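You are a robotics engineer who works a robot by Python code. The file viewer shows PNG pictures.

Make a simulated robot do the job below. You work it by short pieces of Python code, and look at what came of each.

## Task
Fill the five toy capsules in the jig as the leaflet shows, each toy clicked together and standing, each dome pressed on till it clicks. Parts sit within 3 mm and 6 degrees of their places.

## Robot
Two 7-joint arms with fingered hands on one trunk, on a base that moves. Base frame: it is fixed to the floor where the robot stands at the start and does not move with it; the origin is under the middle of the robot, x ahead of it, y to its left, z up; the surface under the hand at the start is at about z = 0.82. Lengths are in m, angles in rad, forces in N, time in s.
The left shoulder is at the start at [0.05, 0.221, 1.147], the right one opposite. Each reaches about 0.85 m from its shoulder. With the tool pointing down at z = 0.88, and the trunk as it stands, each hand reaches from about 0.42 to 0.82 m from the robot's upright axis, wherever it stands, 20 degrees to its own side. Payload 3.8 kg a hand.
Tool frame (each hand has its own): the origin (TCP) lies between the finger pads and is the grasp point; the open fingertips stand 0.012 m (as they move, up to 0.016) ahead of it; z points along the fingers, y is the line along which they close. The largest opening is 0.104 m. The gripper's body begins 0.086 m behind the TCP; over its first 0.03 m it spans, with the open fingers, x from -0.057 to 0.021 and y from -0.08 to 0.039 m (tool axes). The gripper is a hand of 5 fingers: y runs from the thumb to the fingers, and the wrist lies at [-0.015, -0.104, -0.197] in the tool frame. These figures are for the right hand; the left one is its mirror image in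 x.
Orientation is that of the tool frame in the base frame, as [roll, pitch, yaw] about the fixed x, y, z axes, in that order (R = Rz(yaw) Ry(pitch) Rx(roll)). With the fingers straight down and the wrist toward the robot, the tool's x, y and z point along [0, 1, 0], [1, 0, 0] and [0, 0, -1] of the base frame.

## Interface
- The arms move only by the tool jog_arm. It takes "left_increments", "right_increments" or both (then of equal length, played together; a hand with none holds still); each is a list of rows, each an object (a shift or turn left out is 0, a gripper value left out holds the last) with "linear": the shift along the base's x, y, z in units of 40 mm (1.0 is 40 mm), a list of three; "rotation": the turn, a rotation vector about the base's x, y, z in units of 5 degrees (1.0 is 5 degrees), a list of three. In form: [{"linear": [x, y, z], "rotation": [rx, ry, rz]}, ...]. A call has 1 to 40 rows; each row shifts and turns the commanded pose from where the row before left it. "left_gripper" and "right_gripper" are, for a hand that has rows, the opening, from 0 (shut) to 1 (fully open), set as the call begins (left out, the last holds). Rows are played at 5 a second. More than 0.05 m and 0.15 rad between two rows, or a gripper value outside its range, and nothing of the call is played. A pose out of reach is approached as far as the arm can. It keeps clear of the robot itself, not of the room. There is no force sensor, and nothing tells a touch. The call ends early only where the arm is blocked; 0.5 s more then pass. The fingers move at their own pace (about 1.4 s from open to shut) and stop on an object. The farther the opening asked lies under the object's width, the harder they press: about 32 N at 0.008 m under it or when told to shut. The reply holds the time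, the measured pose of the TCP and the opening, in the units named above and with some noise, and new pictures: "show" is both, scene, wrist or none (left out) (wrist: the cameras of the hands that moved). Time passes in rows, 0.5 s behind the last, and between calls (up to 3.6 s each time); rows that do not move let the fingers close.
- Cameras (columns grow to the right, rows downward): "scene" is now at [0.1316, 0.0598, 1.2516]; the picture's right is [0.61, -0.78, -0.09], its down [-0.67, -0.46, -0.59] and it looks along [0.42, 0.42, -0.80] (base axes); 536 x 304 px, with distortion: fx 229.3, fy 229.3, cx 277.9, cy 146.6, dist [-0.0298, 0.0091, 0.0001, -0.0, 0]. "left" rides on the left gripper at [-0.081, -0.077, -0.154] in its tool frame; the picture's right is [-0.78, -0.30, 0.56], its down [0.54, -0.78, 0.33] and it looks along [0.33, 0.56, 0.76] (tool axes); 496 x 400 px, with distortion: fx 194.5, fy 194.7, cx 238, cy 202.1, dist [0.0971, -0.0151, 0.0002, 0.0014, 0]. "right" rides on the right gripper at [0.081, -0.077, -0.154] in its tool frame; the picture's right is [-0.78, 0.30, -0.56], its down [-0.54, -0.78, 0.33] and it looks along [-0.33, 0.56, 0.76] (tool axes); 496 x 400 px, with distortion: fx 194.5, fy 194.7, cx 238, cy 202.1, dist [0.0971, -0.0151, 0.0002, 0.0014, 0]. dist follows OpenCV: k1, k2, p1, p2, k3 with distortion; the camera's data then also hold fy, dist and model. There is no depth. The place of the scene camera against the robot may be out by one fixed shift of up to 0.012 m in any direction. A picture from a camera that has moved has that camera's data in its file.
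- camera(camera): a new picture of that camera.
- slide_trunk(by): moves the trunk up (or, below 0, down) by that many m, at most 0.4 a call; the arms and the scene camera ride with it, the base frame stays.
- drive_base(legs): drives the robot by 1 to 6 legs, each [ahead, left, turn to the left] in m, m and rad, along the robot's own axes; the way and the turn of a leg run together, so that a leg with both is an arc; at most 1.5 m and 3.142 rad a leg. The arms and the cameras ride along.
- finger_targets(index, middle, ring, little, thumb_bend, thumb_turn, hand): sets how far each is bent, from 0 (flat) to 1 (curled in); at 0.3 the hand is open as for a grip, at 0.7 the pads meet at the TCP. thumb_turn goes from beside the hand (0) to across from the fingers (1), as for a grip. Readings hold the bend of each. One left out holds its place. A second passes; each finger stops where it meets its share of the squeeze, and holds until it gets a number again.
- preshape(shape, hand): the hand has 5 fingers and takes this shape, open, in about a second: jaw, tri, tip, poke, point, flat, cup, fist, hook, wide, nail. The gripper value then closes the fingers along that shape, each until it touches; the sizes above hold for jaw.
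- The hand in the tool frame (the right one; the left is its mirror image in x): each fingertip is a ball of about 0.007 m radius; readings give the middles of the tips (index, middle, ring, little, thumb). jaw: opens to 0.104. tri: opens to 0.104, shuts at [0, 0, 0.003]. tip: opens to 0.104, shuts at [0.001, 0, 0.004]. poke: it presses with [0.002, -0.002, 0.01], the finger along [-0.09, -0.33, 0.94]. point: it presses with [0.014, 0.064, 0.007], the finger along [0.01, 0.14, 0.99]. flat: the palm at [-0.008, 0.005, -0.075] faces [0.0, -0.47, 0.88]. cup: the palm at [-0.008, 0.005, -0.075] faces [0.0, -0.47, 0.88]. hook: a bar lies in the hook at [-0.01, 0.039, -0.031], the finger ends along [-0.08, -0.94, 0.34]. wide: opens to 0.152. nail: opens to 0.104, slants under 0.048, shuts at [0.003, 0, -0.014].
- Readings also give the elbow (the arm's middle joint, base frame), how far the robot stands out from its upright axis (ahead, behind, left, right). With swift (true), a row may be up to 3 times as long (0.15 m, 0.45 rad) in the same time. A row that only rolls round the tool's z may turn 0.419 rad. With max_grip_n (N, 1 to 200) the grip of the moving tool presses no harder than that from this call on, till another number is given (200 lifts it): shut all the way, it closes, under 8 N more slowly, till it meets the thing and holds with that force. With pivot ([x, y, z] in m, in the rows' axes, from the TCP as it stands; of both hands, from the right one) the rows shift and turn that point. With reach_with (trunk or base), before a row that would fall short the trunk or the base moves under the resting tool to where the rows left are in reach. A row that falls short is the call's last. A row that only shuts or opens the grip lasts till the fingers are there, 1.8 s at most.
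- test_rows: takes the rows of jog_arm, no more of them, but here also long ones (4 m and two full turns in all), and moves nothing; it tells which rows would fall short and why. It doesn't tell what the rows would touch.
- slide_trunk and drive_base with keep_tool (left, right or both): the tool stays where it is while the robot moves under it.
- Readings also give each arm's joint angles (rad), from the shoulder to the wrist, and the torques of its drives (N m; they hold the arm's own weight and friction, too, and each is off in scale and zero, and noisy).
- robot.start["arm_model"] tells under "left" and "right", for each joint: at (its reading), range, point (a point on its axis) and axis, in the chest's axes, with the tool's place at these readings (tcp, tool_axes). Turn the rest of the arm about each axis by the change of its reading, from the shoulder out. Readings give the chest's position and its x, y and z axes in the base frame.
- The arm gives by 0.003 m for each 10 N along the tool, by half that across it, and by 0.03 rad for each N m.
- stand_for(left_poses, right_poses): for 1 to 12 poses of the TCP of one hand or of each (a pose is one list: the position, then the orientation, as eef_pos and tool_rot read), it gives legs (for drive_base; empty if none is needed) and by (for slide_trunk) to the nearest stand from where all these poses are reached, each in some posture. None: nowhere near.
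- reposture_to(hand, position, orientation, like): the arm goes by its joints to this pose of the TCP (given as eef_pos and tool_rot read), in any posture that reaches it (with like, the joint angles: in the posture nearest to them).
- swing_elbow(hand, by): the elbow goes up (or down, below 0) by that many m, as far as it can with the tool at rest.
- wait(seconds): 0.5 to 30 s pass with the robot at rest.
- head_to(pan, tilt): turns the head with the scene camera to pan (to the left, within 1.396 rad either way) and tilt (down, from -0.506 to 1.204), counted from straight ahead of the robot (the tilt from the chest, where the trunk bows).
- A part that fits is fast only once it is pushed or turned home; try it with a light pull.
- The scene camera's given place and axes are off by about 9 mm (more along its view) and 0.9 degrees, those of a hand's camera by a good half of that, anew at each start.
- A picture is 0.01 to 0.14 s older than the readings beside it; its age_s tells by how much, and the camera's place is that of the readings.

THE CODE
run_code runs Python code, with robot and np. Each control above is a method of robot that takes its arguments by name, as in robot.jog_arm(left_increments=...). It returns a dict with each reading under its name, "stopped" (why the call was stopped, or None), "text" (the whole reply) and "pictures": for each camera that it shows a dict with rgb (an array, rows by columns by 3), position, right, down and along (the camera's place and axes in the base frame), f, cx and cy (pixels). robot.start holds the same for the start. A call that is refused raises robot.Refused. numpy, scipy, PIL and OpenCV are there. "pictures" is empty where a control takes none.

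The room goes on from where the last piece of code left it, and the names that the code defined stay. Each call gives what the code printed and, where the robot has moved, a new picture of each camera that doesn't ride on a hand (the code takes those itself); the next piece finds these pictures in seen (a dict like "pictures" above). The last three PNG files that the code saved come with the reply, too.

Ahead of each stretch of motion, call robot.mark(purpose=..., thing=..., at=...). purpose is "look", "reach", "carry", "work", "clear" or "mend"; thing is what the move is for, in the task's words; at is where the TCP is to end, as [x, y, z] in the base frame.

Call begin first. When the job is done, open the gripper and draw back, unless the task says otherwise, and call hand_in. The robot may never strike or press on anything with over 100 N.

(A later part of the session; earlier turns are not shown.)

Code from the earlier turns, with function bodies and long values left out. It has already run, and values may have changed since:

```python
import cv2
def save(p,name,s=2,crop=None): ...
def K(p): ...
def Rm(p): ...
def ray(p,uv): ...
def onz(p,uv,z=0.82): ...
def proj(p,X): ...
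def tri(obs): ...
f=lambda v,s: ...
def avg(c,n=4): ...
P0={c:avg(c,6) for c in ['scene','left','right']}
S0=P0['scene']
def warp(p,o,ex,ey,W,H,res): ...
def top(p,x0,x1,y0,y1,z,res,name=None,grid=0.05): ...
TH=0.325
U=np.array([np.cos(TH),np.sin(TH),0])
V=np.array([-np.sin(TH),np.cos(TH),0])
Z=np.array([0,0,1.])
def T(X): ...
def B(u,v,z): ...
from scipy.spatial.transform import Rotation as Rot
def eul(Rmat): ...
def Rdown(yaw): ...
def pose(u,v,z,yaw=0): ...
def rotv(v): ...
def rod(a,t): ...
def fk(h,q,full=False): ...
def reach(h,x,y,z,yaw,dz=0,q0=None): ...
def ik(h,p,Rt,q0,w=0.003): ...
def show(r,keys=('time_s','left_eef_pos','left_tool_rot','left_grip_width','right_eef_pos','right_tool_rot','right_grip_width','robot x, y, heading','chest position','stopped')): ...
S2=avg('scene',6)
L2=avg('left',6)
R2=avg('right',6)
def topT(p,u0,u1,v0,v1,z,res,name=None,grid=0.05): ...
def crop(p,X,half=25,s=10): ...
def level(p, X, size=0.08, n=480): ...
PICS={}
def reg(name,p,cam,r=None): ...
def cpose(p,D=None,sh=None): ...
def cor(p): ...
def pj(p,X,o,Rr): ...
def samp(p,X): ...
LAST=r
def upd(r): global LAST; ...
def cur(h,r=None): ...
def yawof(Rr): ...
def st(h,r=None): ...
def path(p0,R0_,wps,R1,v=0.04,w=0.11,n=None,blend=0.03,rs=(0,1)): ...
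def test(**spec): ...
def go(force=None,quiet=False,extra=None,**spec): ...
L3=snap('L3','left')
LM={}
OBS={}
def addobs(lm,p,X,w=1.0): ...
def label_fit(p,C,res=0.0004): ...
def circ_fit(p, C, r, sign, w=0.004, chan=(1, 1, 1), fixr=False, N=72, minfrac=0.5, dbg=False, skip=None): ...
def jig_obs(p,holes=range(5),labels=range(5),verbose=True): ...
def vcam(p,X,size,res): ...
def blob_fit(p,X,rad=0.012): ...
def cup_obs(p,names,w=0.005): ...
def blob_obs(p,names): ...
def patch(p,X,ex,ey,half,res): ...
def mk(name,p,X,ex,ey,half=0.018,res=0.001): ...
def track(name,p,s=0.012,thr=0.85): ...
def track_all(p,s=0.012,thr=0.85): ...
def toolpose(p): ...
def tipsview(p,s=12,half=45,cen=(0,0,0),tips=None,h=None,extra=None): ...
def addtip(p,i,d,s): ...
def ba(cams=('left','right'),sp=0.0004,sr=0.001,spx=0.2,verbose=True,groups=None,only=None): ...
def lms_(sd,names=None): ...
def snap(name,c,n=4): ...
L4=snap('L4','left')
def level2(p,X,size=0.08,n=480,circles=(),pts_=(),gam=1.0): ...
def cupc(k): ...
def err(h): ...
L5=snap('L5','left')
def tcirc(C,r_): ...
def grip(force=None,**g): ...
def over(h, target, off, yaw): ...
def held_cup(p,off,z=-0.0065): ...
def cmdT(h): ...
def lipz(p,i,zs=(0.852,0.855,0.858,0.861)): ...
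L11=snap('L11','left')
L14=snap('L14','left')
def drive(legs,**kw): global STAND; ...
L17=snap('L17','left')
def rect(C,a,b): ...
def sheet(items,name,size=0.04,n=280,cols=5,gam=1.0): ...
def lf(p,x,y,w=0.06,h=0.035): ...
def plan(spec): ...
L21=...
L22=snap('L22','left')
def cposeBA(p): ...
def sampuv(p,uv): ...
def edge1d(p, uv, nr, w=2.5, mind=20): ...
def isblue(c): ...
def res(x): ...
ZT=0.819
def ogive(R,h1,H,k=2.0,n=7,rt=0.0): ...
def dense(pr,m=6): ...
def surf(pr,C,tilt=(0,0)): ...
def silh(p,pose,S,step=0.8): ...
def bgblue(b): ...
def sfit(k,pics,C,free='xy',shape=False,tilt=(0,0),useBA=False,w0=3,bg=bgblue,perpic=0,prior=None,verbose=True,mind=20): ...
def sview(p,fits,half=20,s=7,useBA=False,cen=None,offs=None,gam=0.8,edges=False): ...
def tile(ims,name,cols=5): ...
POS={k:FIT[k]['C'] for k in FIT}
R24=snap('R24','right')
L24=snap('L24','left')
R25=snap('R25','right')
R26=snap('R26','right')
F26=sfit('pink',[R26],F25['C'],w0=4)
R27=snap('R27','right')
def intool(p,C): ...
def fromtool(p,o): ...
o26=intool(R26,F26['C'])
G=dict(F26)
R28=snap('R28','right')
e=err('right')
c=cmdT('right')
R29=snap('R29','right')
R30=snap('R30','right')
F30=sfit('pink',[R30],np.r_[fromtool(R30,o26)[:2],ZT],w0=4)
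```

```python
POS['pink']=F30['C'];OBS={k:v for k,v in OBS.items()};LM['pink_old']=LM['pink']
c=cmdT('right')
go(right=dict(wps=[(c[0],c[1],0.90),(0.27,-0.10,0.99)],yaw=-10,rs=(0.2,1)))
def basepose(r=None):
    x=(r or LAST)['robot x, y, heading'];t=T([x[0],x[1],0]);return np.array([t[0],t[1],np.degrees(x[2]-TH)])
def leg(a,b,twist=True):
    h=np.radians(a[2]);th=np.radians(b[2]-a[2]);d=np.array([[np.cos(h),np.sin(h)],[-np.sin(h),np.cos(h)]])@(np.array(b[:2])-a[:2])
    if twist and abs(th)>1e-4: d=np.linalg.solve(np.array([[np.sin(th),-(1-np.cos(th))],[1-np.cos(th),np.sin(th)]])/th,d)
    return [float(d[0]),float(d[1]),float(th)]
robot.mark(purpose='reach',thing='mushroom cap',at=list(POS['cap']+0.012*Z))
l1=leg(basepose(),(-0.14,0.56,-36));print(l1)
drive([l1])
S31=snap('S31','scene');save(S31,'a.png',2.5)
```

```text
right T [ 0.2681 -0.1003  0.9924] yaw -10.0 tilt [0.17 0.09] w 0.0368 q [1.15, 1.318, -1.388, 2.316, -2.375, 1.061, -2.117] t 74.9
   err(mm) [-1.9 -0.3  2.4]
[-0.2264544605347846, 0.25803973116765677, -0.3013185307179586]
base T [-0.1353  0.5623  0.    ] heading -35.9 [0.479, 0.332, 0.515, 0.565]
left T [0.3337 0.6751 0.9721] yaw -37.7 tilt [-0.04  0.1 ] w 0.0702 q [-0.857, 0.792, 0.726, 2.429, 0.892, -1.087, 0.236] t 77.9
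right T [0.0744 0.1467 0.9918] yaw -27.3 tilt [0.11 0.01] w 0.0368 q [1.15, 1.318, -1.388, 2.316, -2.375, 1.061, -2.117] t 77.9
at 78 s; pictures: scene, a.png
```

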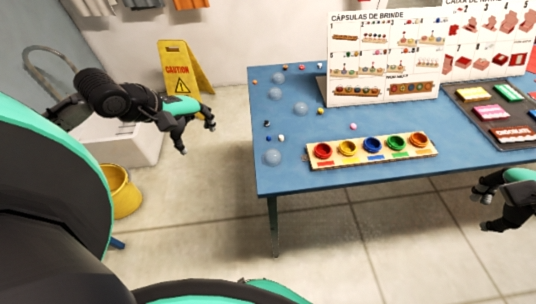

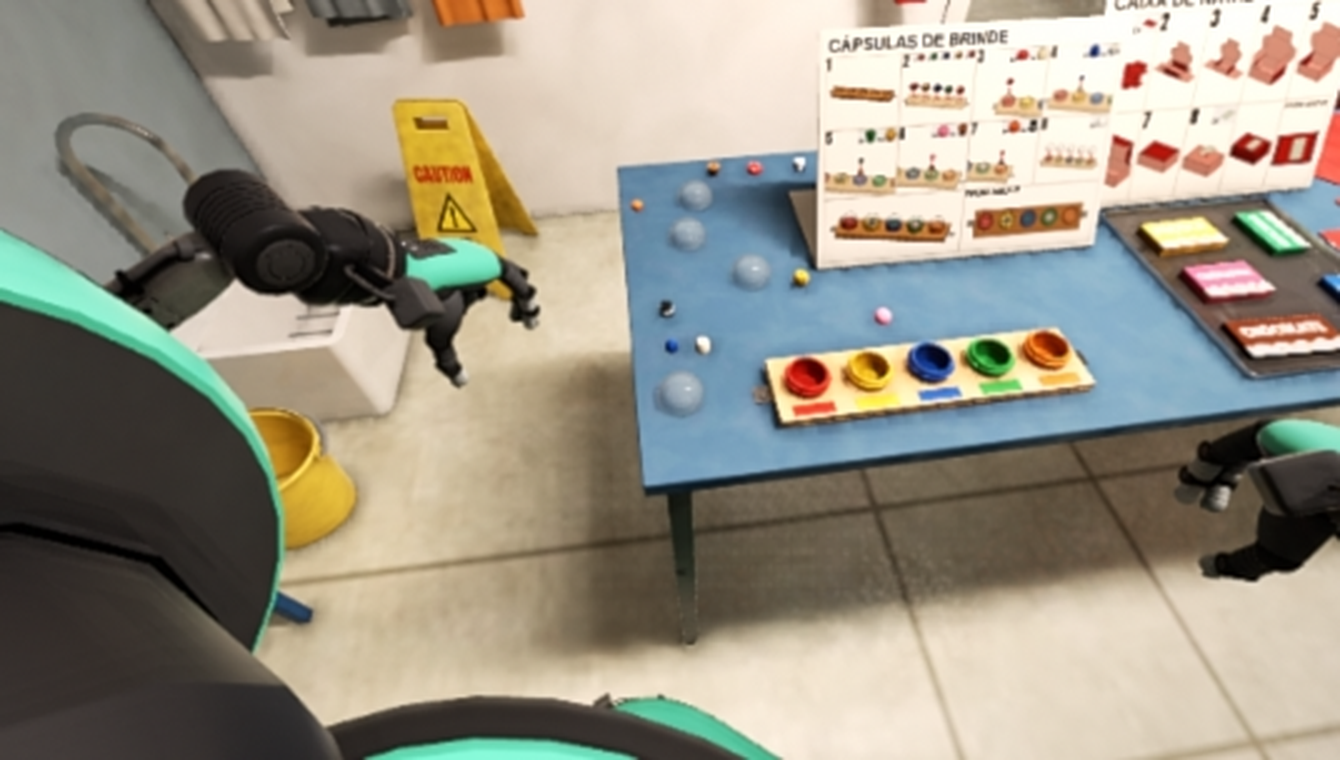

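```python
print(T(onz(S31,f((689,643),2.5),0)),T(onz(S2,f((724,762),3),0)),T(onz(S0,f((655,714),3),0)))
print('corner',T(onz(S31,f((645,487),2.5),0.819)),'leg top',T(onz(S31,f((668,497),2.5),0.74)),T(onz(S31,f((692,495),2.5),0.74)))
print(tri([(S31,f((689,643),2.5)),(S0,f((655,714),3))]))
for z in (0.15,0.25): print('base',z,[ (lambda X:(np.array([[np.cos(LAST['robot x, y, heading'][2]),np.sin(LAST['robot x, y, heading'][2])],[-np.sin(LAST['robot x, y, heading'][2]),np.cos(LAST['robot x, y, heading'][2])]])@(X[:2]-LAST['robot x, y, heading'][:2])).round(3))(onz(S31,f(q,2.5),z)) for q in ((605,697),(660,697),(700,712),(778,757))])
W2=(0.09,0.93,-88);W3=(0.40,0.90,-97)
drive([leg(basepose(),W2),leg(np.array(W2),W3)])
S32=snap('S32','scene');L32=snap('L32','left');save(S32,'a.png',3);save(L32,'b.png',2.5)
```

```text
[0.3076 0.5315 0.    ] [0.3055 0.5301 0.    ] [0.3105 0.5348 0.    ]
corner [0.2705 0.5628 0.819 ] leg top [0.2954 0.5393 0.74  ] [0.2939 0.5097 0.74  ]
(array([0.1221, 0.6025, 0.0053]), [array([-0.1, -0.3]), array([-0. ,  0.4])])
base 0.15 [array([0.186, 0.308]), array([0.236, 0.216]), array([0.25 , 0.137]), array([ 0.253, -0.02 ])]
base 0.25 [array([0.179, 0.287]), array([0.225, 0.202]), array([0.237, 0.129]), array([ 0.24 , -0.016])]
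base T [0.3964 0.8919 0.    ] heading -97.3 [0.478, 0.328, 0.517, 0.563]
left T [0.7263 0.5345 0.9716] yaw -99.2 tilt [0.06 0.02] w 0.0702 q [-0.857, 0.792, 0.726, 2.429, 0.892, -1.089, 0.236] t 83.9
right T [0.1381 0.5096 0.992 ] yaw -88.7 tilt [ 0.06 -0.2 ] w 0.0368 q [1.15, 1.318, -1.388, 2.316, -2.375, 1.061, -2.117] t 83.9
at 84 s; pictures: scene, a.png, b.png
```

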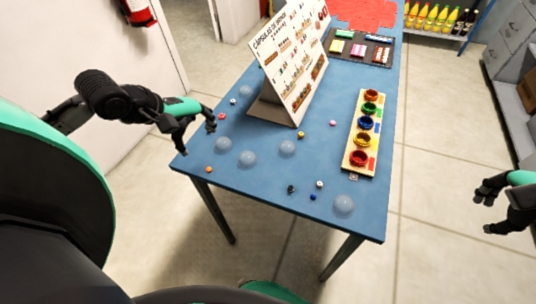

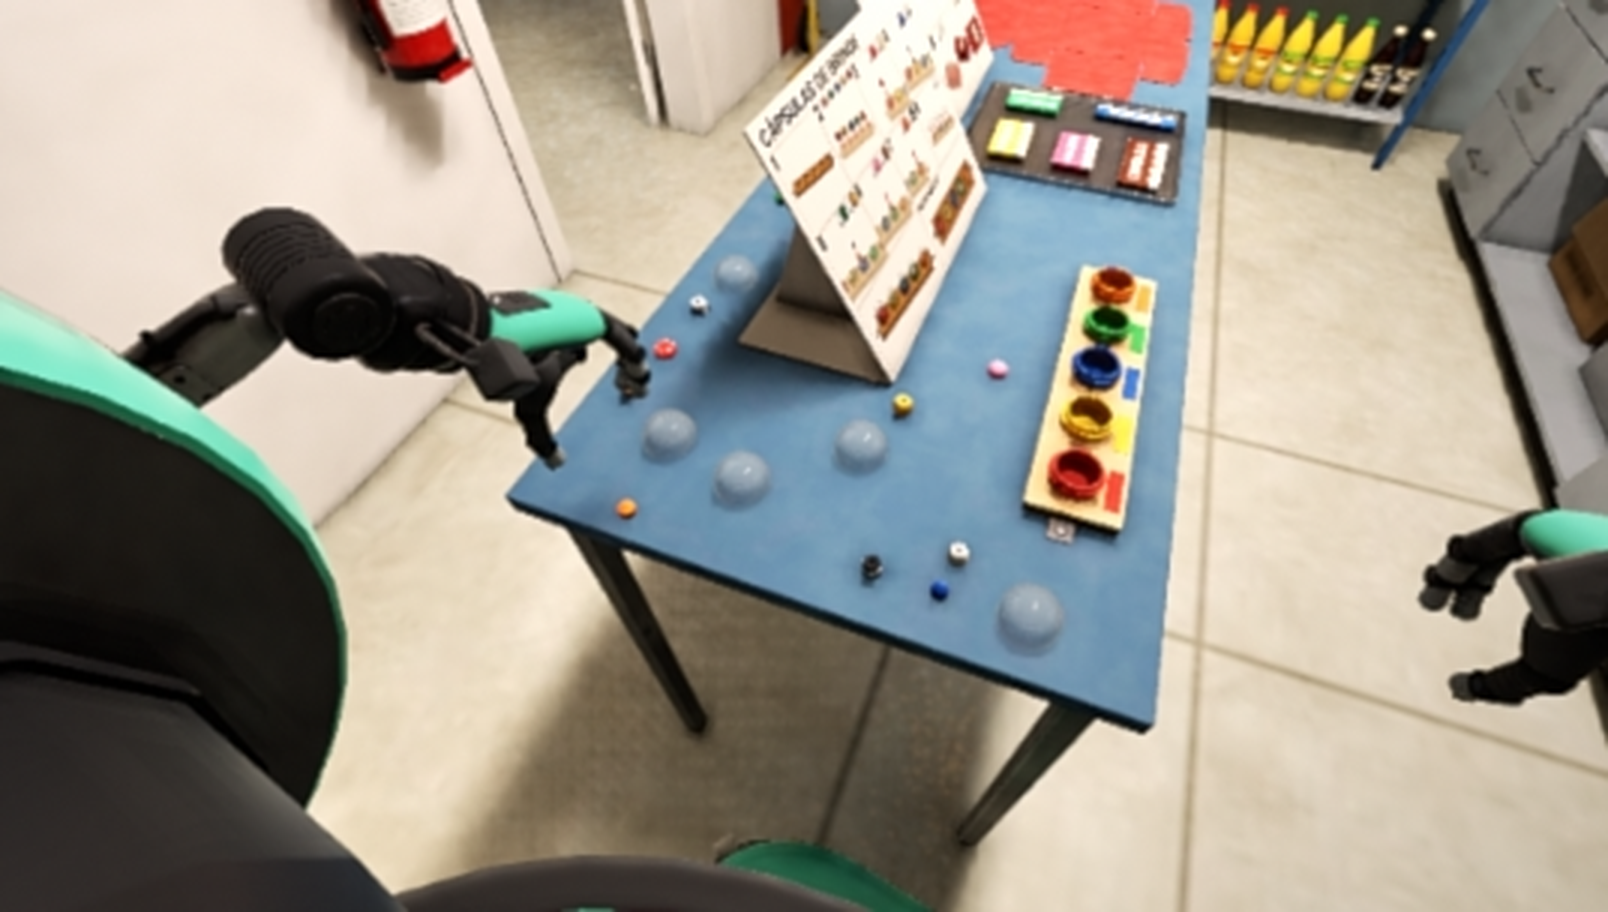

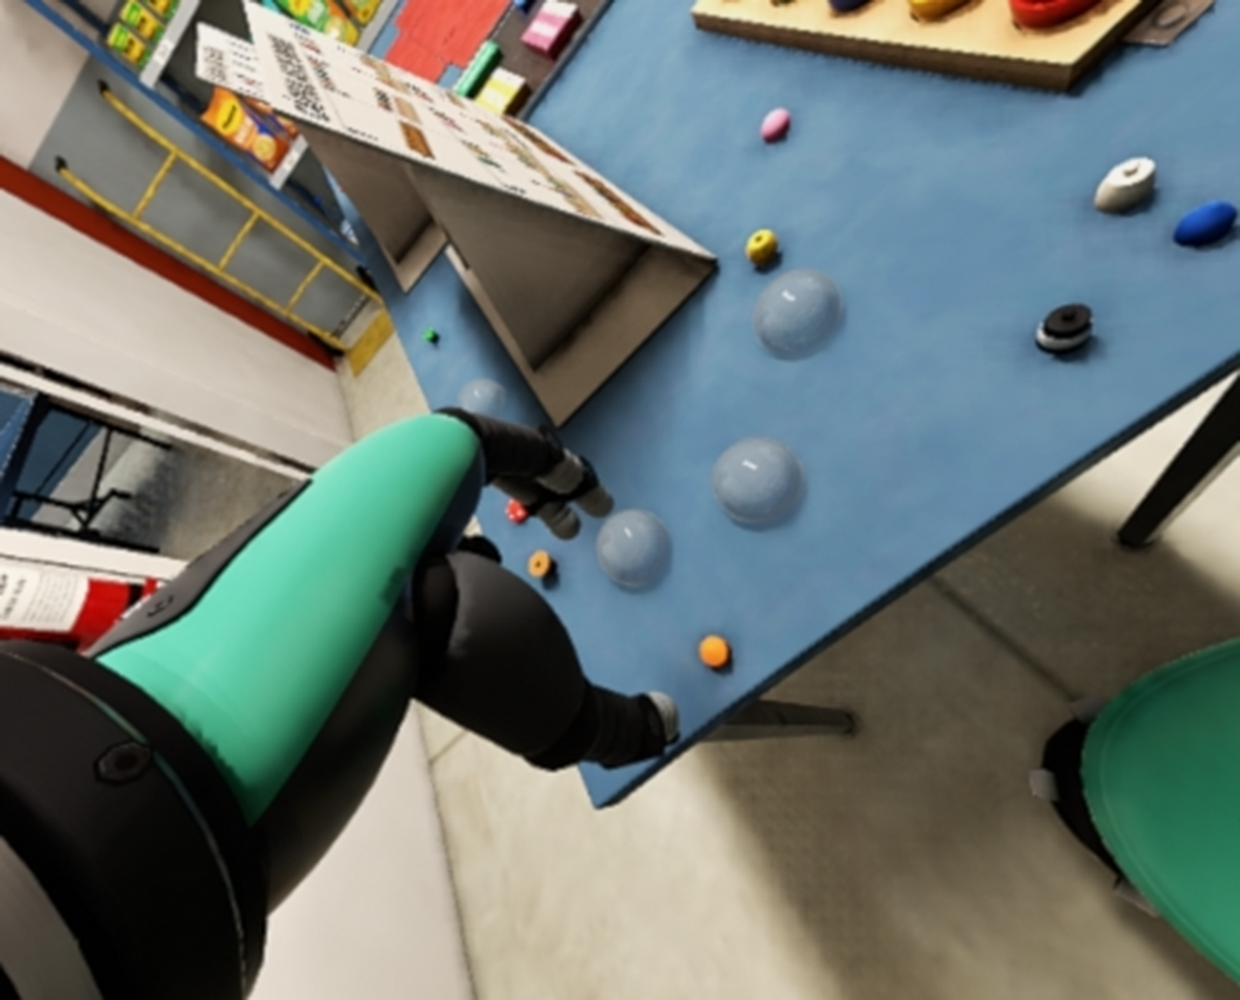

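```python
print('leaves',T(onz(L32,f((431,336),2.5),0.827)),T(onz(S32,f((779,199),3),0.827)))
print('d5',T(onz(L32,f((483,402),2.5),0.83)),T(onz(S32,f((736,272),3),0.83)))
print('legs',T(onz(L32,f((851,722),2.5),0)),T(onz(L32,f((1130,545),2.5),0)),T(onz(S32,f((700,730),3),0)),T(onz(S32,f((965,843),3),0)))
print('foot plate',[T(onz(L32,f(q,2.5),0.822)) for q in ((559,427),(716,264),(533,370),(408,292))])
print('top corners',T(tri([(L32,f((243,2),2.5)),(S32,f((744,134),3))])[0]))
hd=LAST['robot x, y, heading']
for z in (0.1,0.2,0.3): print('base',z,[ (lambda X:(np.array([[np.cos(hd[2]),np.sin(hd[2])],[-np.sin(hd[2]),np.cos(hd[2])]])@(X[:2]-hd[:2])).round(3))(onz(L32,f(q,2.5),z)) for q in ((1238,642),(1150,665),(1090,720),(1075,705),(1032,785),(1110,885))])
topT(L32,0.25,0.95,-0.2,0.6,0.825,0.0007,'a.png');save(L32,'b.png',8,(120,70,260,190))
```

```text
leaves [ 0.8203 -0.0088  0.827 ] [ 0.8469 -0.0439  0.827 ]
d5 [0.7974 0.1773 0.83  ] [0.8263 0.1419 0.83  ]
legs [0.8116 0.5242 0.    ] [0.2975 0.5166 0.    ] [0.8435 0.5048 0.    ] [0.3129 0.5123 0.    ]
foot plate [array([0.7441, 0.2809, 0.822 ]), array([0.5554, 0.2787, 0.822 ]), array([0.734 , 0.1918, 0.822 ]), array([ 0.8251, -0.1568,  0.822 ])]
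top corners [0.6837 0.3221 1.1163]
base 0.1 [array([ 0.227, -0.009]), array([0.236, 0.075]), array([0.203, 0.173]), array([0.223, 0.174]), array([0.159, 0.283]), array([0.05 , 0.287])]
base 0.2 [array([0.228, 0.021]), array([0.236, 0.097]), array([0.206, 0.185]), array([0.224, 0.186]), array([0.166, 0.284]), array([0.068, 0.288])]
base 0.3 [array([0.229, 0.05 ]), array([0.236, 0.118]), array([0.209, 0.197]), array([0.226, 0.198]), array([0.174, 0.286]), array([0.086, 0.289])]
at 84 s; pictures: a.png, b.png
```

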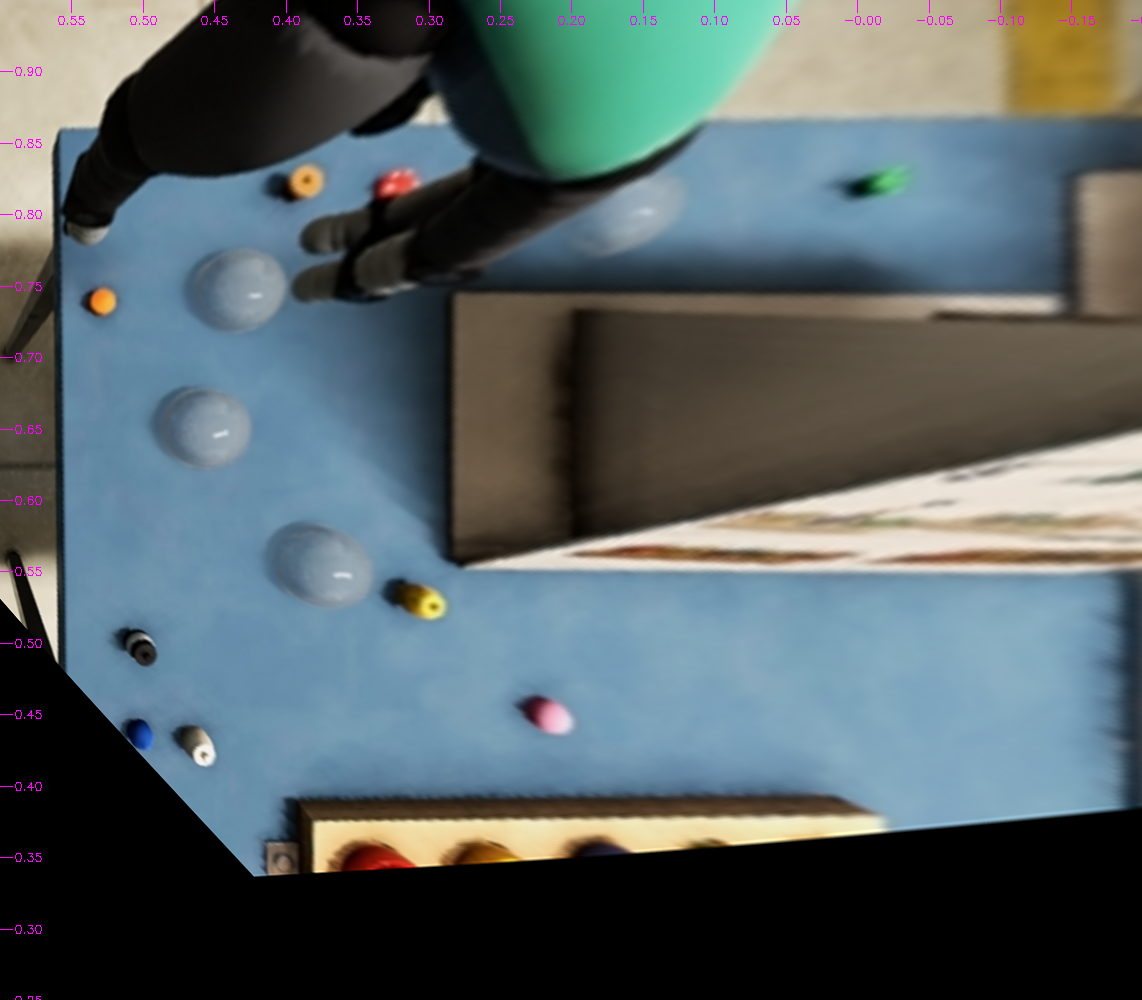

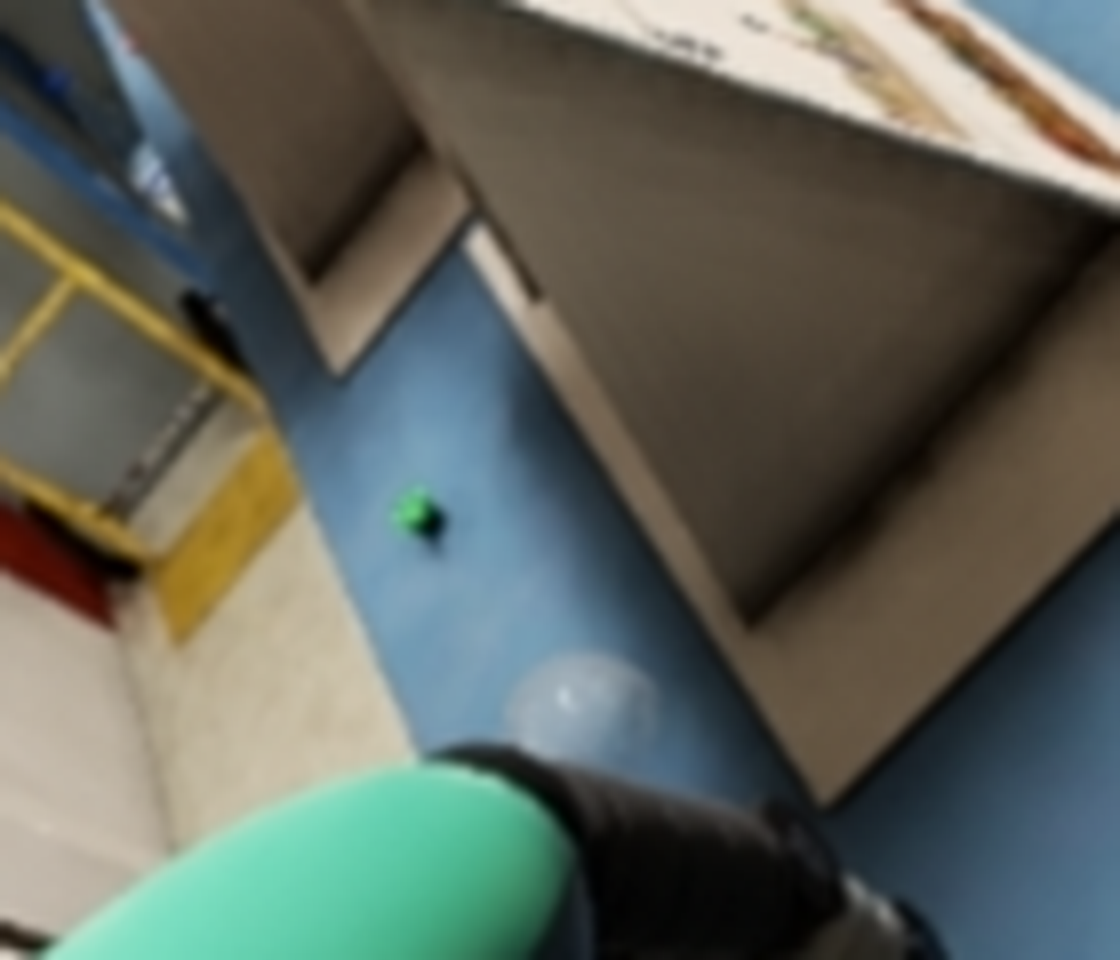

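```python
POS['leaf']=B(0.821,-0.01,ZT);POS['rock']=B(0.82,0.246,ZT)
def topat(p,C,half=0.02,res=0.0001,useBA=False,gam=1.0):
    q=dict(p);o,Rr=cposeBA(p) if useBA else cpose(p);q['position']=o;q['right'],q['down'],q['along']=Rr.T
    im=warp(q,C+half*U+half*V,-V,-U,2*half+1e-9,2*half+1e-9,res).copy();im=(255*(im/255.)**gam).astype(np.uint8);n=im.shape[0]
    cv2.drawMarker(im,(n//2,n//2),(0,255,255),0,9,1);cv2.putText(im,p['name'],(4,14),0,0.5,(255,255,255),1);return im
tile([topat(L4,POS['cap']+0.0105*Z,useBA=True),topat(L17,POS['cap']+0.0105*Z,useBA=True),topat(L14,POS['cap']+0.0105*Z,useBA=True)],'a.png')
c=T(POS['cap']);s_=T(POS['stem']);h=T(LM['h0']);n_=T(POS['nose']);k=T(POS['rock']);h1=T(LM['h1'])
test(left=dict(wps=[(c[0],c[1],0.87),(c[0],c[1],0.83)],yaw=-100))
for yw in (-110,-130):
    test(left=dict(wps=[(c[0],c[1],0.89),(s_[0],s_[1],0.89),(s_[0],s_[1],0.845),(s_[0],s_[1],0.905),(h[0],h[1],0.905),(h[0],h[1],0.865),(h[0],h[1],0.89),(n_[0],n_[1],0.88),(n_[0],n_[1],0.83)],yaw=yw,rs=(0,0.3),blend=0))
test(left=dict(wps=[(k[0],k[1],0.89),(k[0],k[1],0.845),(k[0],k[1],0.9),(0.6,0.42,0.91),(h1[0],h1[1],0.905),(h1[0],h1[1],0.865)],yaw=-105,blend=0))
```

```text
10 rows: ['every row is in reach']
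32 rows: ['every row is in reach']
32 rows: ['every row is in reach']
28 rows: ['every row is in reach']
at 84 s; pictures: scene, a.png
```

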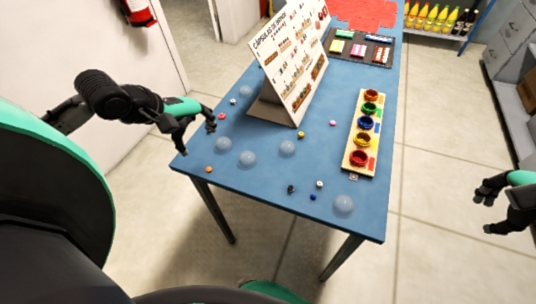

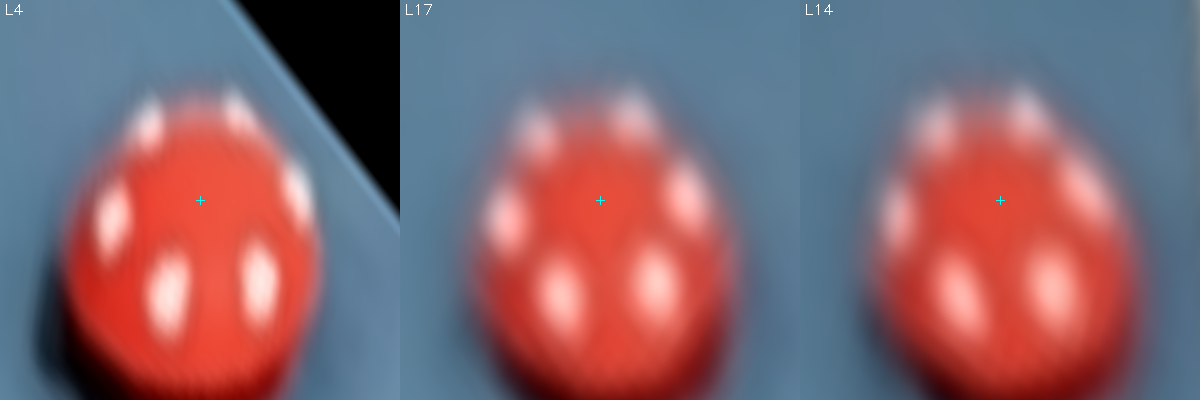

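```python
c=T(POS['cap'])
robot.mark(purpose='reach',thing='mushroom cap',at=list(POS['cap']+0.011*Z))
go(left=dict(wps=[(c[0],c[1]+0.01,0.89),(c[0],c[1],0.858)],yaw=-100,grip=0.40))
L33=snap('L33','left');print(LAST['left_fingertips'])
F=sfit('cap',[L33],POS['cap'],w0=5)
save(L33,'a.png',2.5);tile([tipsview(L33,7,40),sview(L33,[F],40,7),level2(L33,POS['rock']+0.01*Z,0.05,560)],'b.png')
```

```text
left T [0.8237 0.3224 0.8579] yaw -100.0 tilt [0.19 0.06] w 0.0413 q [0.271, 0.979, -0.257, 1.285, 1.122, -0.801, -0.192] t 86.0
   err(mm) [ 0.2 -0.  -0.1]
[[-0.0089, 0.028, 0.0043], [0.0092, 0.0284, 0.0041], [0.0249, -0.0072, -0.0542], [0.036, -0.0089, -0.0617], [0.0, -0.029, 0.0034]]
cap T [0.8176 0.3223 0.819 ] tilt [0. 0.] sd [0.1  0.13 0.   0.   0.  ] shape [12.5  4.8 13.9] [('L33', np.float64(0.38), -0.03, 0.21)]
at 86 s; pictures: scene, a.png, b.png
```

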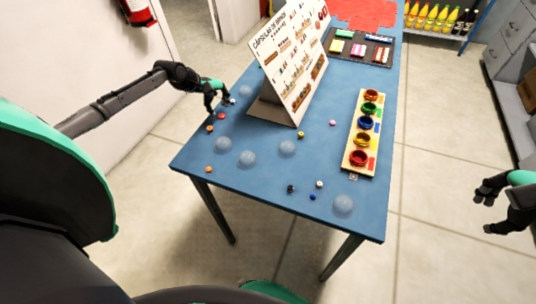

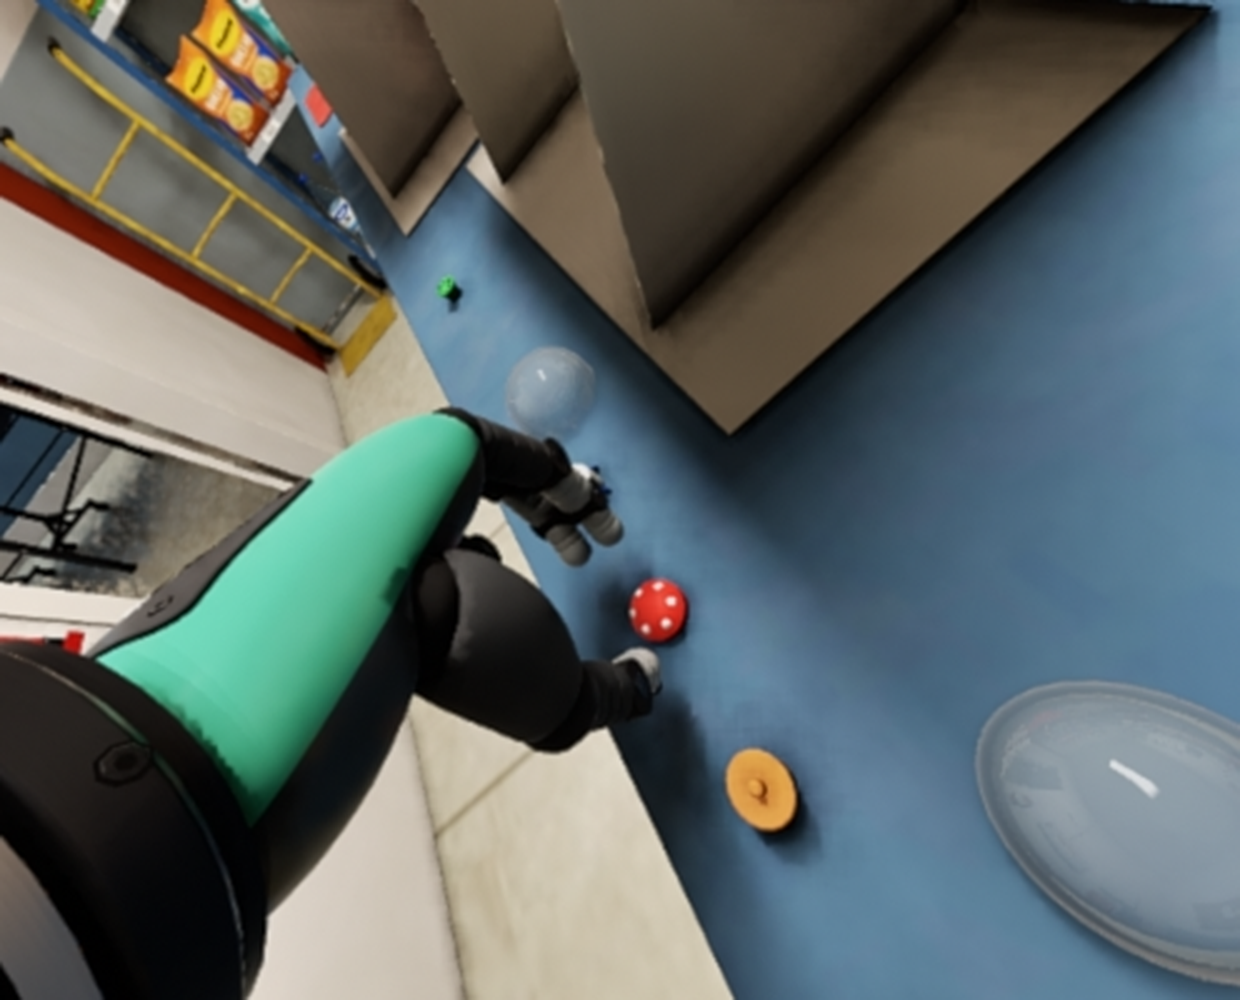

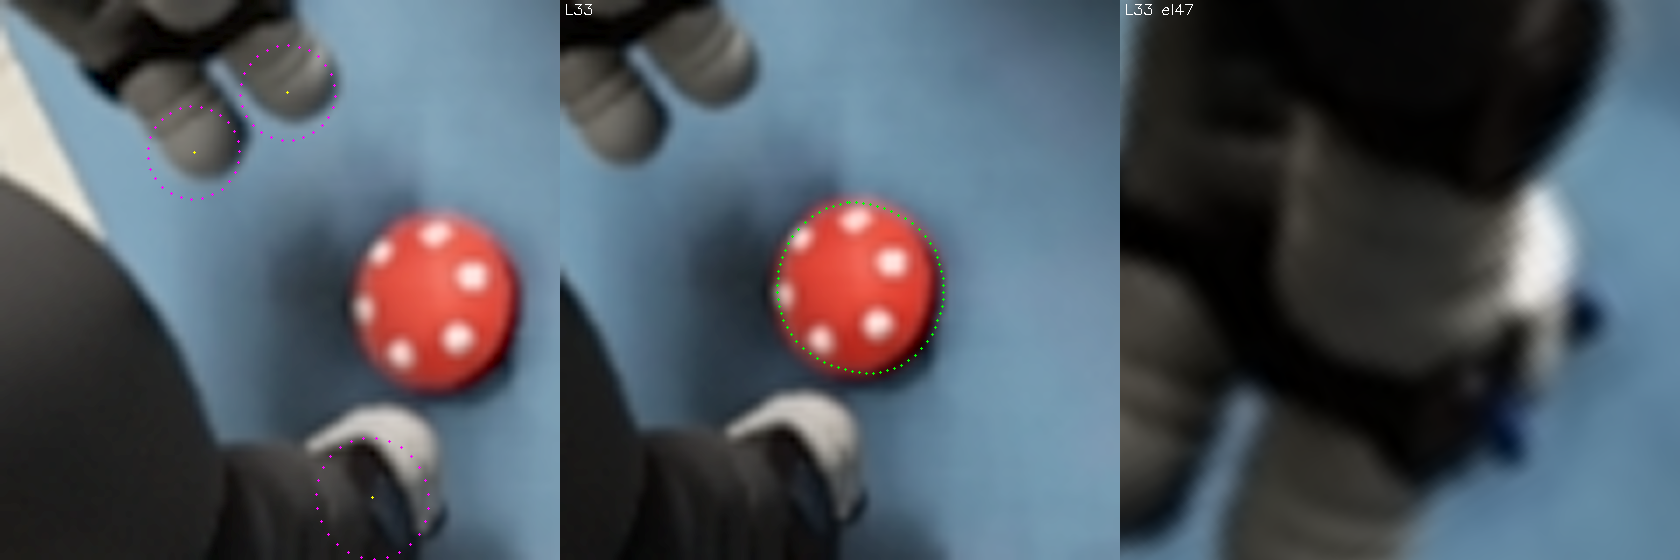

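```python
def bgany(b): return (b[:,2]>b[:,0]*1.0)
F=sfit('cap',[L33],F['C'],bg=bgany)
e=err('left');b=T(F['C'])-e
go(left=dict(wps=[(b[0],b[1],0.845),(b[0],b[1],0.8305-e[2])],v=0.01))
L34=snap('L34','left');F34=sfit('cap',[L34],F['C'],bg=bgany);print(intool(L34,F34['C']),LAST['left_fingertips'],L33['r']['left_joint torques'],LAST['left_joint torques'])
tile([tipsview(L34,9,32),sview(L34,[F34],32,9)],'a.png')
```

```text
cap T [0.8176 0.3221 0.819 ] tilt [0. 0.] sd [0.08 0.09 0.   0.   0.  ] shape [12.5  4.8 13.9] [('L33', np.float64(0.77), -0.01, 0.48)]
left T [0.8146 0.3211 0.8317] yaw -99.9 tilt [ 0.16 -0.06] w 0.0418 q [0.281, 0.927, -0.281, 1.232, 1.098, -0.757, -0.215] t 87.1
   err(mm) [-2.8 -1.   1.1]
cap T [0.8184 0.3226 0.819 ] tilt [0. 0.] sd [0.09 0.1  0.   0.   0.  ] shape [12.5  4.8 13.9] [('L34', np.float64(0.57), -0.1, 0.37)]
[ 0.0035 -0.0021  0.0127] [[-0.0089, 0.028, 0.0043], [0.0092, 0.0284, 0.0041], [0.0249, -0.0072, -0.0542], [0.036, -0.0089, -0.0617], [0.0, -0.029, 0.0034]] [8.31, 10.75, 7.42, 2.85, -0.02, 0.62, 0.03] [7.28, 9.71, 6.04, 2.11, -0.07, 0.35, 0.04]
at 87 s; pictures: scene, a.png
```

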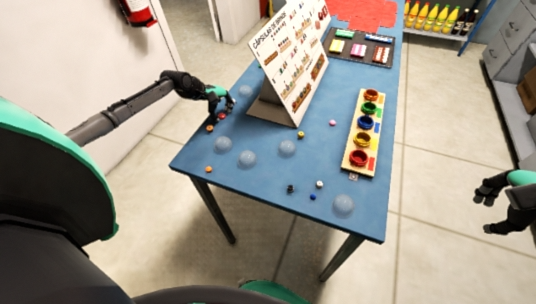

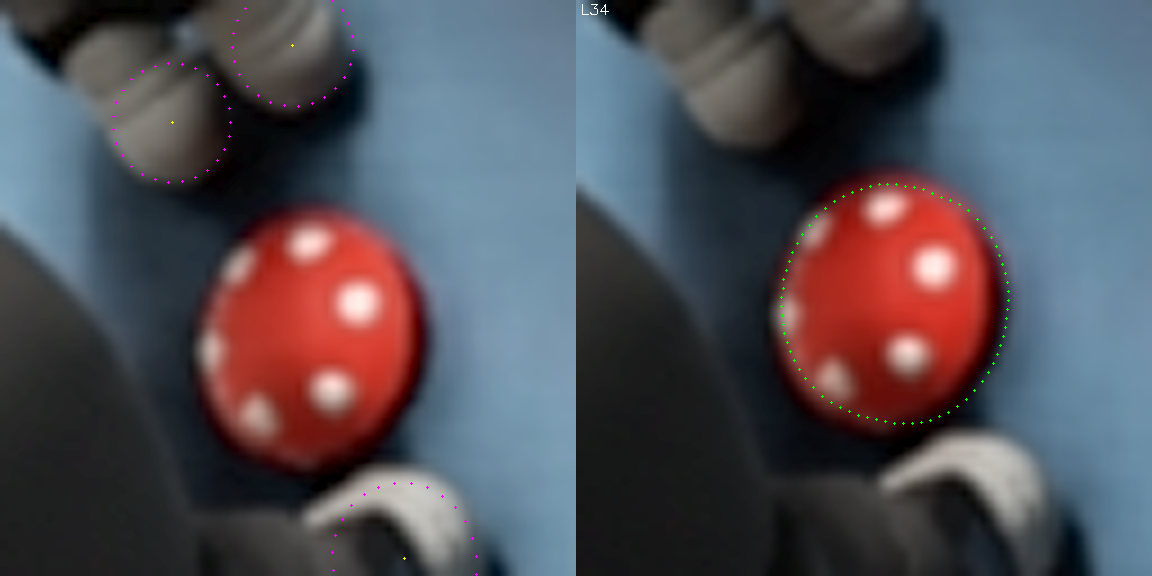

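```python
MOUNT={}
for h,p in (('left',L2),('right',R2)):
    t,Rr=cur(h,robot.start) ;q=P0[h];MOUNT[h]=(Rr.T@(np.array(PICS['L0' if h=='left' else 'R0']['p0'])-t),Rr.T@PICS['L0' if h=='left' else 'R0']['R0'])
print(MOUNT)
def toolpose(p):
    m,Rmm=MOUNT[p['cam']];Rr=p['R0']@Rmm.T;return p['p0']-Rr@m,Rr
for p in (L3,L4,L5,L11,L14,L17,L21,L22,L24,L32,L33,L34,R24,R25,R27,R28):
    print(p['name'],(T(toolpose(p)[0]-cur(p['cam'],p['r'])[0])*1000).round(1),(Rot.from_matrix(toolpose(p)[1]@cur(p['cam'],p['r'])[1].T).as_rotvec()*1000).round(1))
r=robot.camera(camera='left');print(r.keys());print(r['text'][:600])
```

```text
{'left': (array([-0.0787, -0.0767, -0.1536]), array([[-0.7746,  0.5366,  0.3348],
       [-0.2963, -0.7755,  0.5574],
       [ 0.5588,  0.3325,  0.7597]])), 'right': (array([ 0.0812, -0.0765, -0.154 ]), array([[-0.7757, -0.5353, -0.3342],
       [ 0.2955, -0.7761,  0.5572],
       [-0.5576,  0.3335,  0.7602]]))}
L3 [-3.  -0.3  1.1] [-2.2  1.1  0.7]
L4 [ 2.  -2.5  0.8] [-0.1  0.7 -0.1]
L5 [-0.5 -2.2  1.2] [-2.2 -2.6 -0. ]
L11 [-3.4 -3.2  1. ] [-3.8  3.5  0.2]
L14 [-0.1 -3.3  0.9] [-3.1  2.4  2. ]
L17 [ 0.2 -2.6  1.5] [-2.8 -0.8  4.3]
L21 [-1.9 -1.5  0.5] [-3.7  3.   2.8]
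L22 [-1.6 -1.6  1.2] [-2.   3.6  4.2]
L24 [-2.8 -2.4  1.8] [-0.5 -0.6 -0.7]
L32 [-3.9  1.8  0.3] [-0.5  3.2  2.2]
L33 [-4.1  1.4  1.2] [-0.2  0.8  3.3]
L34 [-1.8  2.8  2. ] [3.2 1.5 2.1]
R24 [ 0.6 -0.4 -1. ] [-0.2  1.9  0.5]
R25 [-0.7  0.9  0.8] [-1.4 -0.6  0.8]
R27 [-0.6  0.3 -1.2] [-0.6  1.9  1.3]
R28 [-0.9  0.1 -1.4] [ 2.2  1.9 -1.3]
dict_keys(['stopped', 'text', 'taken', 'pictures'])
taken
at 87 s; pictures: none, as the robot has not moved
```

```python
for i in range(4):
    q=robot.camera(camera='left')['pictures']['left'];print(q['position'],q['along'],q['age_s'],q['rgb'][200,200])
def ortho(M):
    u,_,vt=np.linalg.svd(M);return u@vt
Rl=MOUNT['left'][1];Rr_=MOUNT['right'][1];Mx=np.diag([-1,1,1.]);Mc=np.diag([-1,1,1.])
print(Mx@Rr_@Mc)
m0=np.array([0.081,-0.077,-0.154]);al=-m0/np.linalg.norm(m0);print(al)
Rn=ortho((Rl+Mx@Rr_@Mc)/2)
MOUNT={'left':(Mx@m0,Rn),'right':(m0,Mx@Rn@Mc)}
def fkpose(p):
    r_=p['r'];h=p['cam'];pp,RR=fk(h,np.array(r_[h+'_joint angles']));C_=np.array(r_['chest axes']).T;return np.array(r_['chest position'])+C_@pp,C_@RR
for n,p in PICS.items():
    if 'r' in p and p['cam']!='scene':
        t,Rr=toolpose(p);e_=cur(p['cam'],p['r'])
        print(n,'cam-eef',(T(t-e_[0])*1000).round(1),(T(Rot.from_matrix(Rr@e_[1].T).as_rotvec())*1000).round(1),'fk-eef',(T(fkpose(p)[0]-e_[0])*1000).round(1),'cam-fk',(T(t-fkpose(p)[0])*1000).round(1),'BA',(T(p['e'][:3])*1000).round(1) if 'e' in p else '')
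```

```text
[0.577  0.6297 0.9874] [ 0.4181 -0.4967 -0.7605] 0.122 [ 82  93 100]
[0.577  0.6297 0.9874] [ 0.4181 -0.4967 -0.7605] 0.122 [73 83 88]
[0.577  0.6297 0.9874] [ 0.4181 -0.4967 -0.7605] 0.122 [77 87 92]
[0.577  0.6297 0.9874] [ 0.4181 -0.4967 -0.7605] 0.122 [70 79 85]
[[-0.7757  0.5353  0.3342]
 [-0.2955 -0.7761  0.5572]
 [ 0.5576  0.3335  0.7602]]
[-0.4257  0.4047  0.8093]
L3 cam-eef [-2.1  2.   0.7] [-0.9  1.6  0.2] fk-eef [ 0.5 -0.9  0.9] cam-fk [-2.7  2.9 -0.2] BA [ 0.2 -0.3  0.2]
R3 cam-eef [-1.1 -0.9 -0.3] [ 2.6  1.4 -0.7] fk-eef [ 1.2 -1.5  1.5] cam-fk [-2.3  0.6 -1.8] BA [ 0.1 -0.3 -0.4]
L4 cam-eef [ 1.2 -0.2  0.4] [ 0.8  1.1 -0.6] fk-eef [ 1.6 -0.4  0.2] cam-fk [-0.4  0.2  0.3] BA [-0.5 -0.1 -0.5]
R4 cam-eef [-1.2 -0.5 -1.7] [0.3 4.4 1.8] fk-eef [ 0.4 -1.2  0.4] cam-fk [-1.5  0.6 -2.1] BA [ 0.2 -0.5 -0.1]
L5 cam-eef [-1.3  0.2  0.9] [-2.2 -1.4 -0.5] fk-eef [ 0.1 -0.2  0.4] cam-fk [-1.4  0.4  0.5] BA 
R5 cam-eef [ 0.5  0.3 -1.1] [ 1.7  2.5 -1.1] fk-eef [1.1 0.6 1.2] cam-fk [-0.7 -0.4 -2.2] BA 
L6 cam-eef [-1.3  0.1  0.9] [-1.9 -1.4 -0.2] fk-eef [ 0.  -0.8  0.8] cam-fk [-1.3  0.9  0.1] BA 
R6 cam-eef [ 0.6  0.3 -1. ] [ 1.6  1.9 -1.3] fk-eef [ 1.6 -0.1  1.5] cam-fk [-1.   0.4 -2.5] BA 
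L7 cam-eef [-0.4  0.8 -0.3] [-1.5  3.5  2.1] fk-eef [ 1.3 -0.1  1. ] cam-fk [-1.7  1.  -1.2] BA [ 0.  -0.   0.6]
R7 cam-eef [-0.9 -2.2  0.3] [-0.1  0.1 -0.6] fk-eef [ 1.  -1.8  1. ] cam-fk [-1.9 -0.3 -0.7] BA [ 0.1  0.5 -0.1]
R8 cam-eef [-0.7  0.6 -1.5] [-0.6  1.1 -1.4] fk-eef [1.1 0.1 0.6] cam-fk [-1.7  0.5 -2.2] BA 
R9 cam-eef [-0.6  0.2 -1.6] [ 4.   2.4 -1. ] fk-eef [ 1.5 -0.8  0.7] cam-fk [-2.   0.9 -2.3] BA 
R10 cam-eef [-0.5  0.  -1.6] [ 2.3  1.4 -0.7] fk-eef [ 1.9 -1.1  1. ] cam-fk [-2.5  1.2 -2.6] BA 
L11 cam-eef [-2.1 -1.1  0.6] [-1.8  4.2 -0.3] fk-eef [ 0.1 -1.1  1.4] cam-fk [-2.2  0.1 -0.8] BA [0.5 0.8 0.3]
R11 cam-eef [0.4 0.8 0.2] [ 1.4 -1.1  0.7] fk-eef [ 1.7 -0.5  1.6] cam-fk [-1.4  1.3 -1.4] BA [-0.4  0.2 -0.4]
L12 cam-eef [-0.6  0.5 -0.1] [-2.7  1.5  0.4] fk-eef [1.7 0.1 1.4] cam-fk [-2.3  0.4 -1.5] BA 
L13 cam-eef [-0.6  0.5 -0.1] [-2.8  1.3 -1.4] fk-eef [1.5 0.3 1. ] cam-fk [-2.1  0.2 -1.1] BA 
R13 cam-eef [-1.6  1.7  0.3] [1.5 0.4 0.3] fk-eef [ 0.2 -0.3  2. ] cam-fk [-1.8  2.  -1.7] BA 
L14 cam-eef [-0.3 -0.8  0.5] [-1.4  3.4  1.5] fk-eef [ 0.9 -0.7  1. ] cam-fk [-1.1 -0.2 -0.5] BA [ 0.1  0.3 -0.1]
R14 cam-eef [ 0.  -0.8  0. ] [ 0.8  3.6 -3.1] fk-eef [ 1.  -0.5  0.9] cam-fk [-1.  -0.3 -0.9] BA [ 0.1 -0.1 -0.5]
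R15 cam-eef [-0.3 -1.3 -0.4] [-0.9  2.6 -2. ] fk-eef [ 1.8 -0.6  1.1] cam-fk [-2.1 -0.7 -1.4] BA 
R16 cam-eef [ 0.  -0.8 -0.2] [1.  1.4 2.2] fk-eef [1.1 0.2 1. ] cam-fk [-1.1 -1.  -1.3] BA [-0.2 -0.  -0.2]
L17 cam-eef [ 0.9 -0.3  1.2] [-2.1  0.   3.8] fk-eef [ 0.7 -0.5  1. ] cam-fk [0.2 0.2 0.2] BA [-0.1  0.2  0.1]
R17 cam-eef [-0.1 -1.  -0.6] [-0.1  0.6  1.4] fk-eef [ 0.7  0.4 -0.3] cam-fk [-0.8 -1.4 -0.3] BA [0.1 0.3 0.2]
L18 cam-eef [-1.7  1.   1. ] [-2.8  2.   1.1] fk-eef [-1.   0.1 -0.6] cam-fk [-0.7  1.   1.7] BA 
R18 cam-eef [-0.6  1.6  0.1] [ 1.7  2.  -1.4] fk-eef [0.8 1.5 1.2] cam-fk [-1.4  0.2 -1.1] BA 
L19 cam-eef [-0.3  1.8  0.3] [-1.4  2.6  1.6] fk-eef [ 1.1  1.2 -0.6] cam-fk [-1.4  0.6  0.9] BA 
R19 cam-eef [-1.   0.7 -1. ] [-1.2  1.3 -1.5] fk-eef [1.  0.9 0.7] cam-fk [-2.  -0.2 -1.7] BA [ 0.3 -0.2  0.1]
R20 cam-eef [-1.2  0.1 -1.8] [ 0.5  2.  -2.1] fk-eef [-1.1  0.5  0.1] cam-fk [-0.1 -0.4 -1.9] BA 
L21 cam-eef [-0.3  0.4  0.2] [-1.9  3.6  2.3] fk-eef [-1.2  0.3  0. ] cam-fk [0.9 0.1 0.1] BA [-0.2  0.2 -0.6]
R21 cam-eef [ 0.4  2.4 -0.1] [2.5 0.7 0.3] fk-eef [-1.6  1.   0.6] cam-fk [ 2.   1.4 -0.7] BA [-0.3 -0.2 -0. ]
L22 cam-eef [0.  0.2 0.8] [-0.1  3.6  3.7] fk-eef [-0.7 -0.5  1.2] cam-fk [ 0.7  0.8 -0.3] BA 
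R22 cam-eef [ 0.3  2.3 -0.1] [2.6 0.5 0.4] fk-eef [-1.6  0.9  0.7] cam-fk [ 1.9  1.4 -0.8] BA 
L23 cam-eef [0.  0.3 0.8] [0.4 4.1 3.8] fk-eef [-0.7 -0.7  0.9] cam-fk [ 0.7  1.  -0.1] BA [ 0.2 -0.3  0.1]
R23 cam-eef [ 0.5  2.4 -0.1] [2.6 0.6 0.4] fk-eef [-1.4  1.   0.6] cam-fk [ 1.9  1.4 -0.7] BA 
R24 cam-eef [ 1.1 -0.1 -1.1] [ 1.2  1.8 -0. ] fk-eef [-0.8 -0.9 -0.2] cam-fk [ 1.9  0.8 -0.9] BA 
L24 cam-eef [-1.6 -0.2  1.4] [ 0.1 -0.6 -1.2] fk-eef [-1.6 -0.8 -0.3] cam-fk [-0.   0.6  1.7] BA 
R25 cam-eef [-0.3  1.2  0.7] [-0.7 -0.2  0.3] fk-eef [-0.9  0.2 -0.6] cam-fk [0.6 1.  1.3] BA 
R26 cam-eef [-0.2  1.2  0.7] [-1.1  0.1  0.3] fk-eef [-1.2 -0.3 -0.8] cam-fk [1.  1.5 1.6] BA 
R27 cam-eef [-0.1  0.6 -1.3] [0.8 2.  0.8] fk-eef [-1.3 -0.1 -1. ] cam-fk [ 1.2  0.7 -0.3] BA 
R28 cam-eef [-0.5  0.5 -1.5] [ 3.5  1.2 -1.8] fk-eef [ 0.4 -2.5  0.6] cam-fk [-0.9  3.  -2. ] BA 
R29 cam-eef [-1.5  0.3 -0.2] [ 0.4  0.4 -1. ] fk-eef [-0.7 -1.   0.6] cam-fk [-0.8  1.3 -0.7] BA 
R30 cam-eef [-1.4  0.3 -0.2] [ 0.2  0.7 -0.9] fk-eef [-0.1 -1.9  0.5] cam-fk [-1.3  2.2 -0.7] BA 
L32 cam-eef [-1.6  1.1 -0.1] [0.4 2.4 1.7] fk-eef [-0.6  1.6  0.1] cam-fk [-1.  -0.5 -0.2] BA 
L33 cam-eef [-1.8  0.7  0.8] [-0.1  0.   2.8] fk-eef [-0.9  0.5  1.4] cam-fk [-0.9  0.3 -0.5] BA 
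L34 cam-eef [0.6 2.1 1.7] [ 3.4 -0.4  1.6] fk-eef [1.3 1.4 1.2] cam-fk [-0.7  0.8  0.5] BA
at 87 s; pictures: none, as the robot has not moved
```

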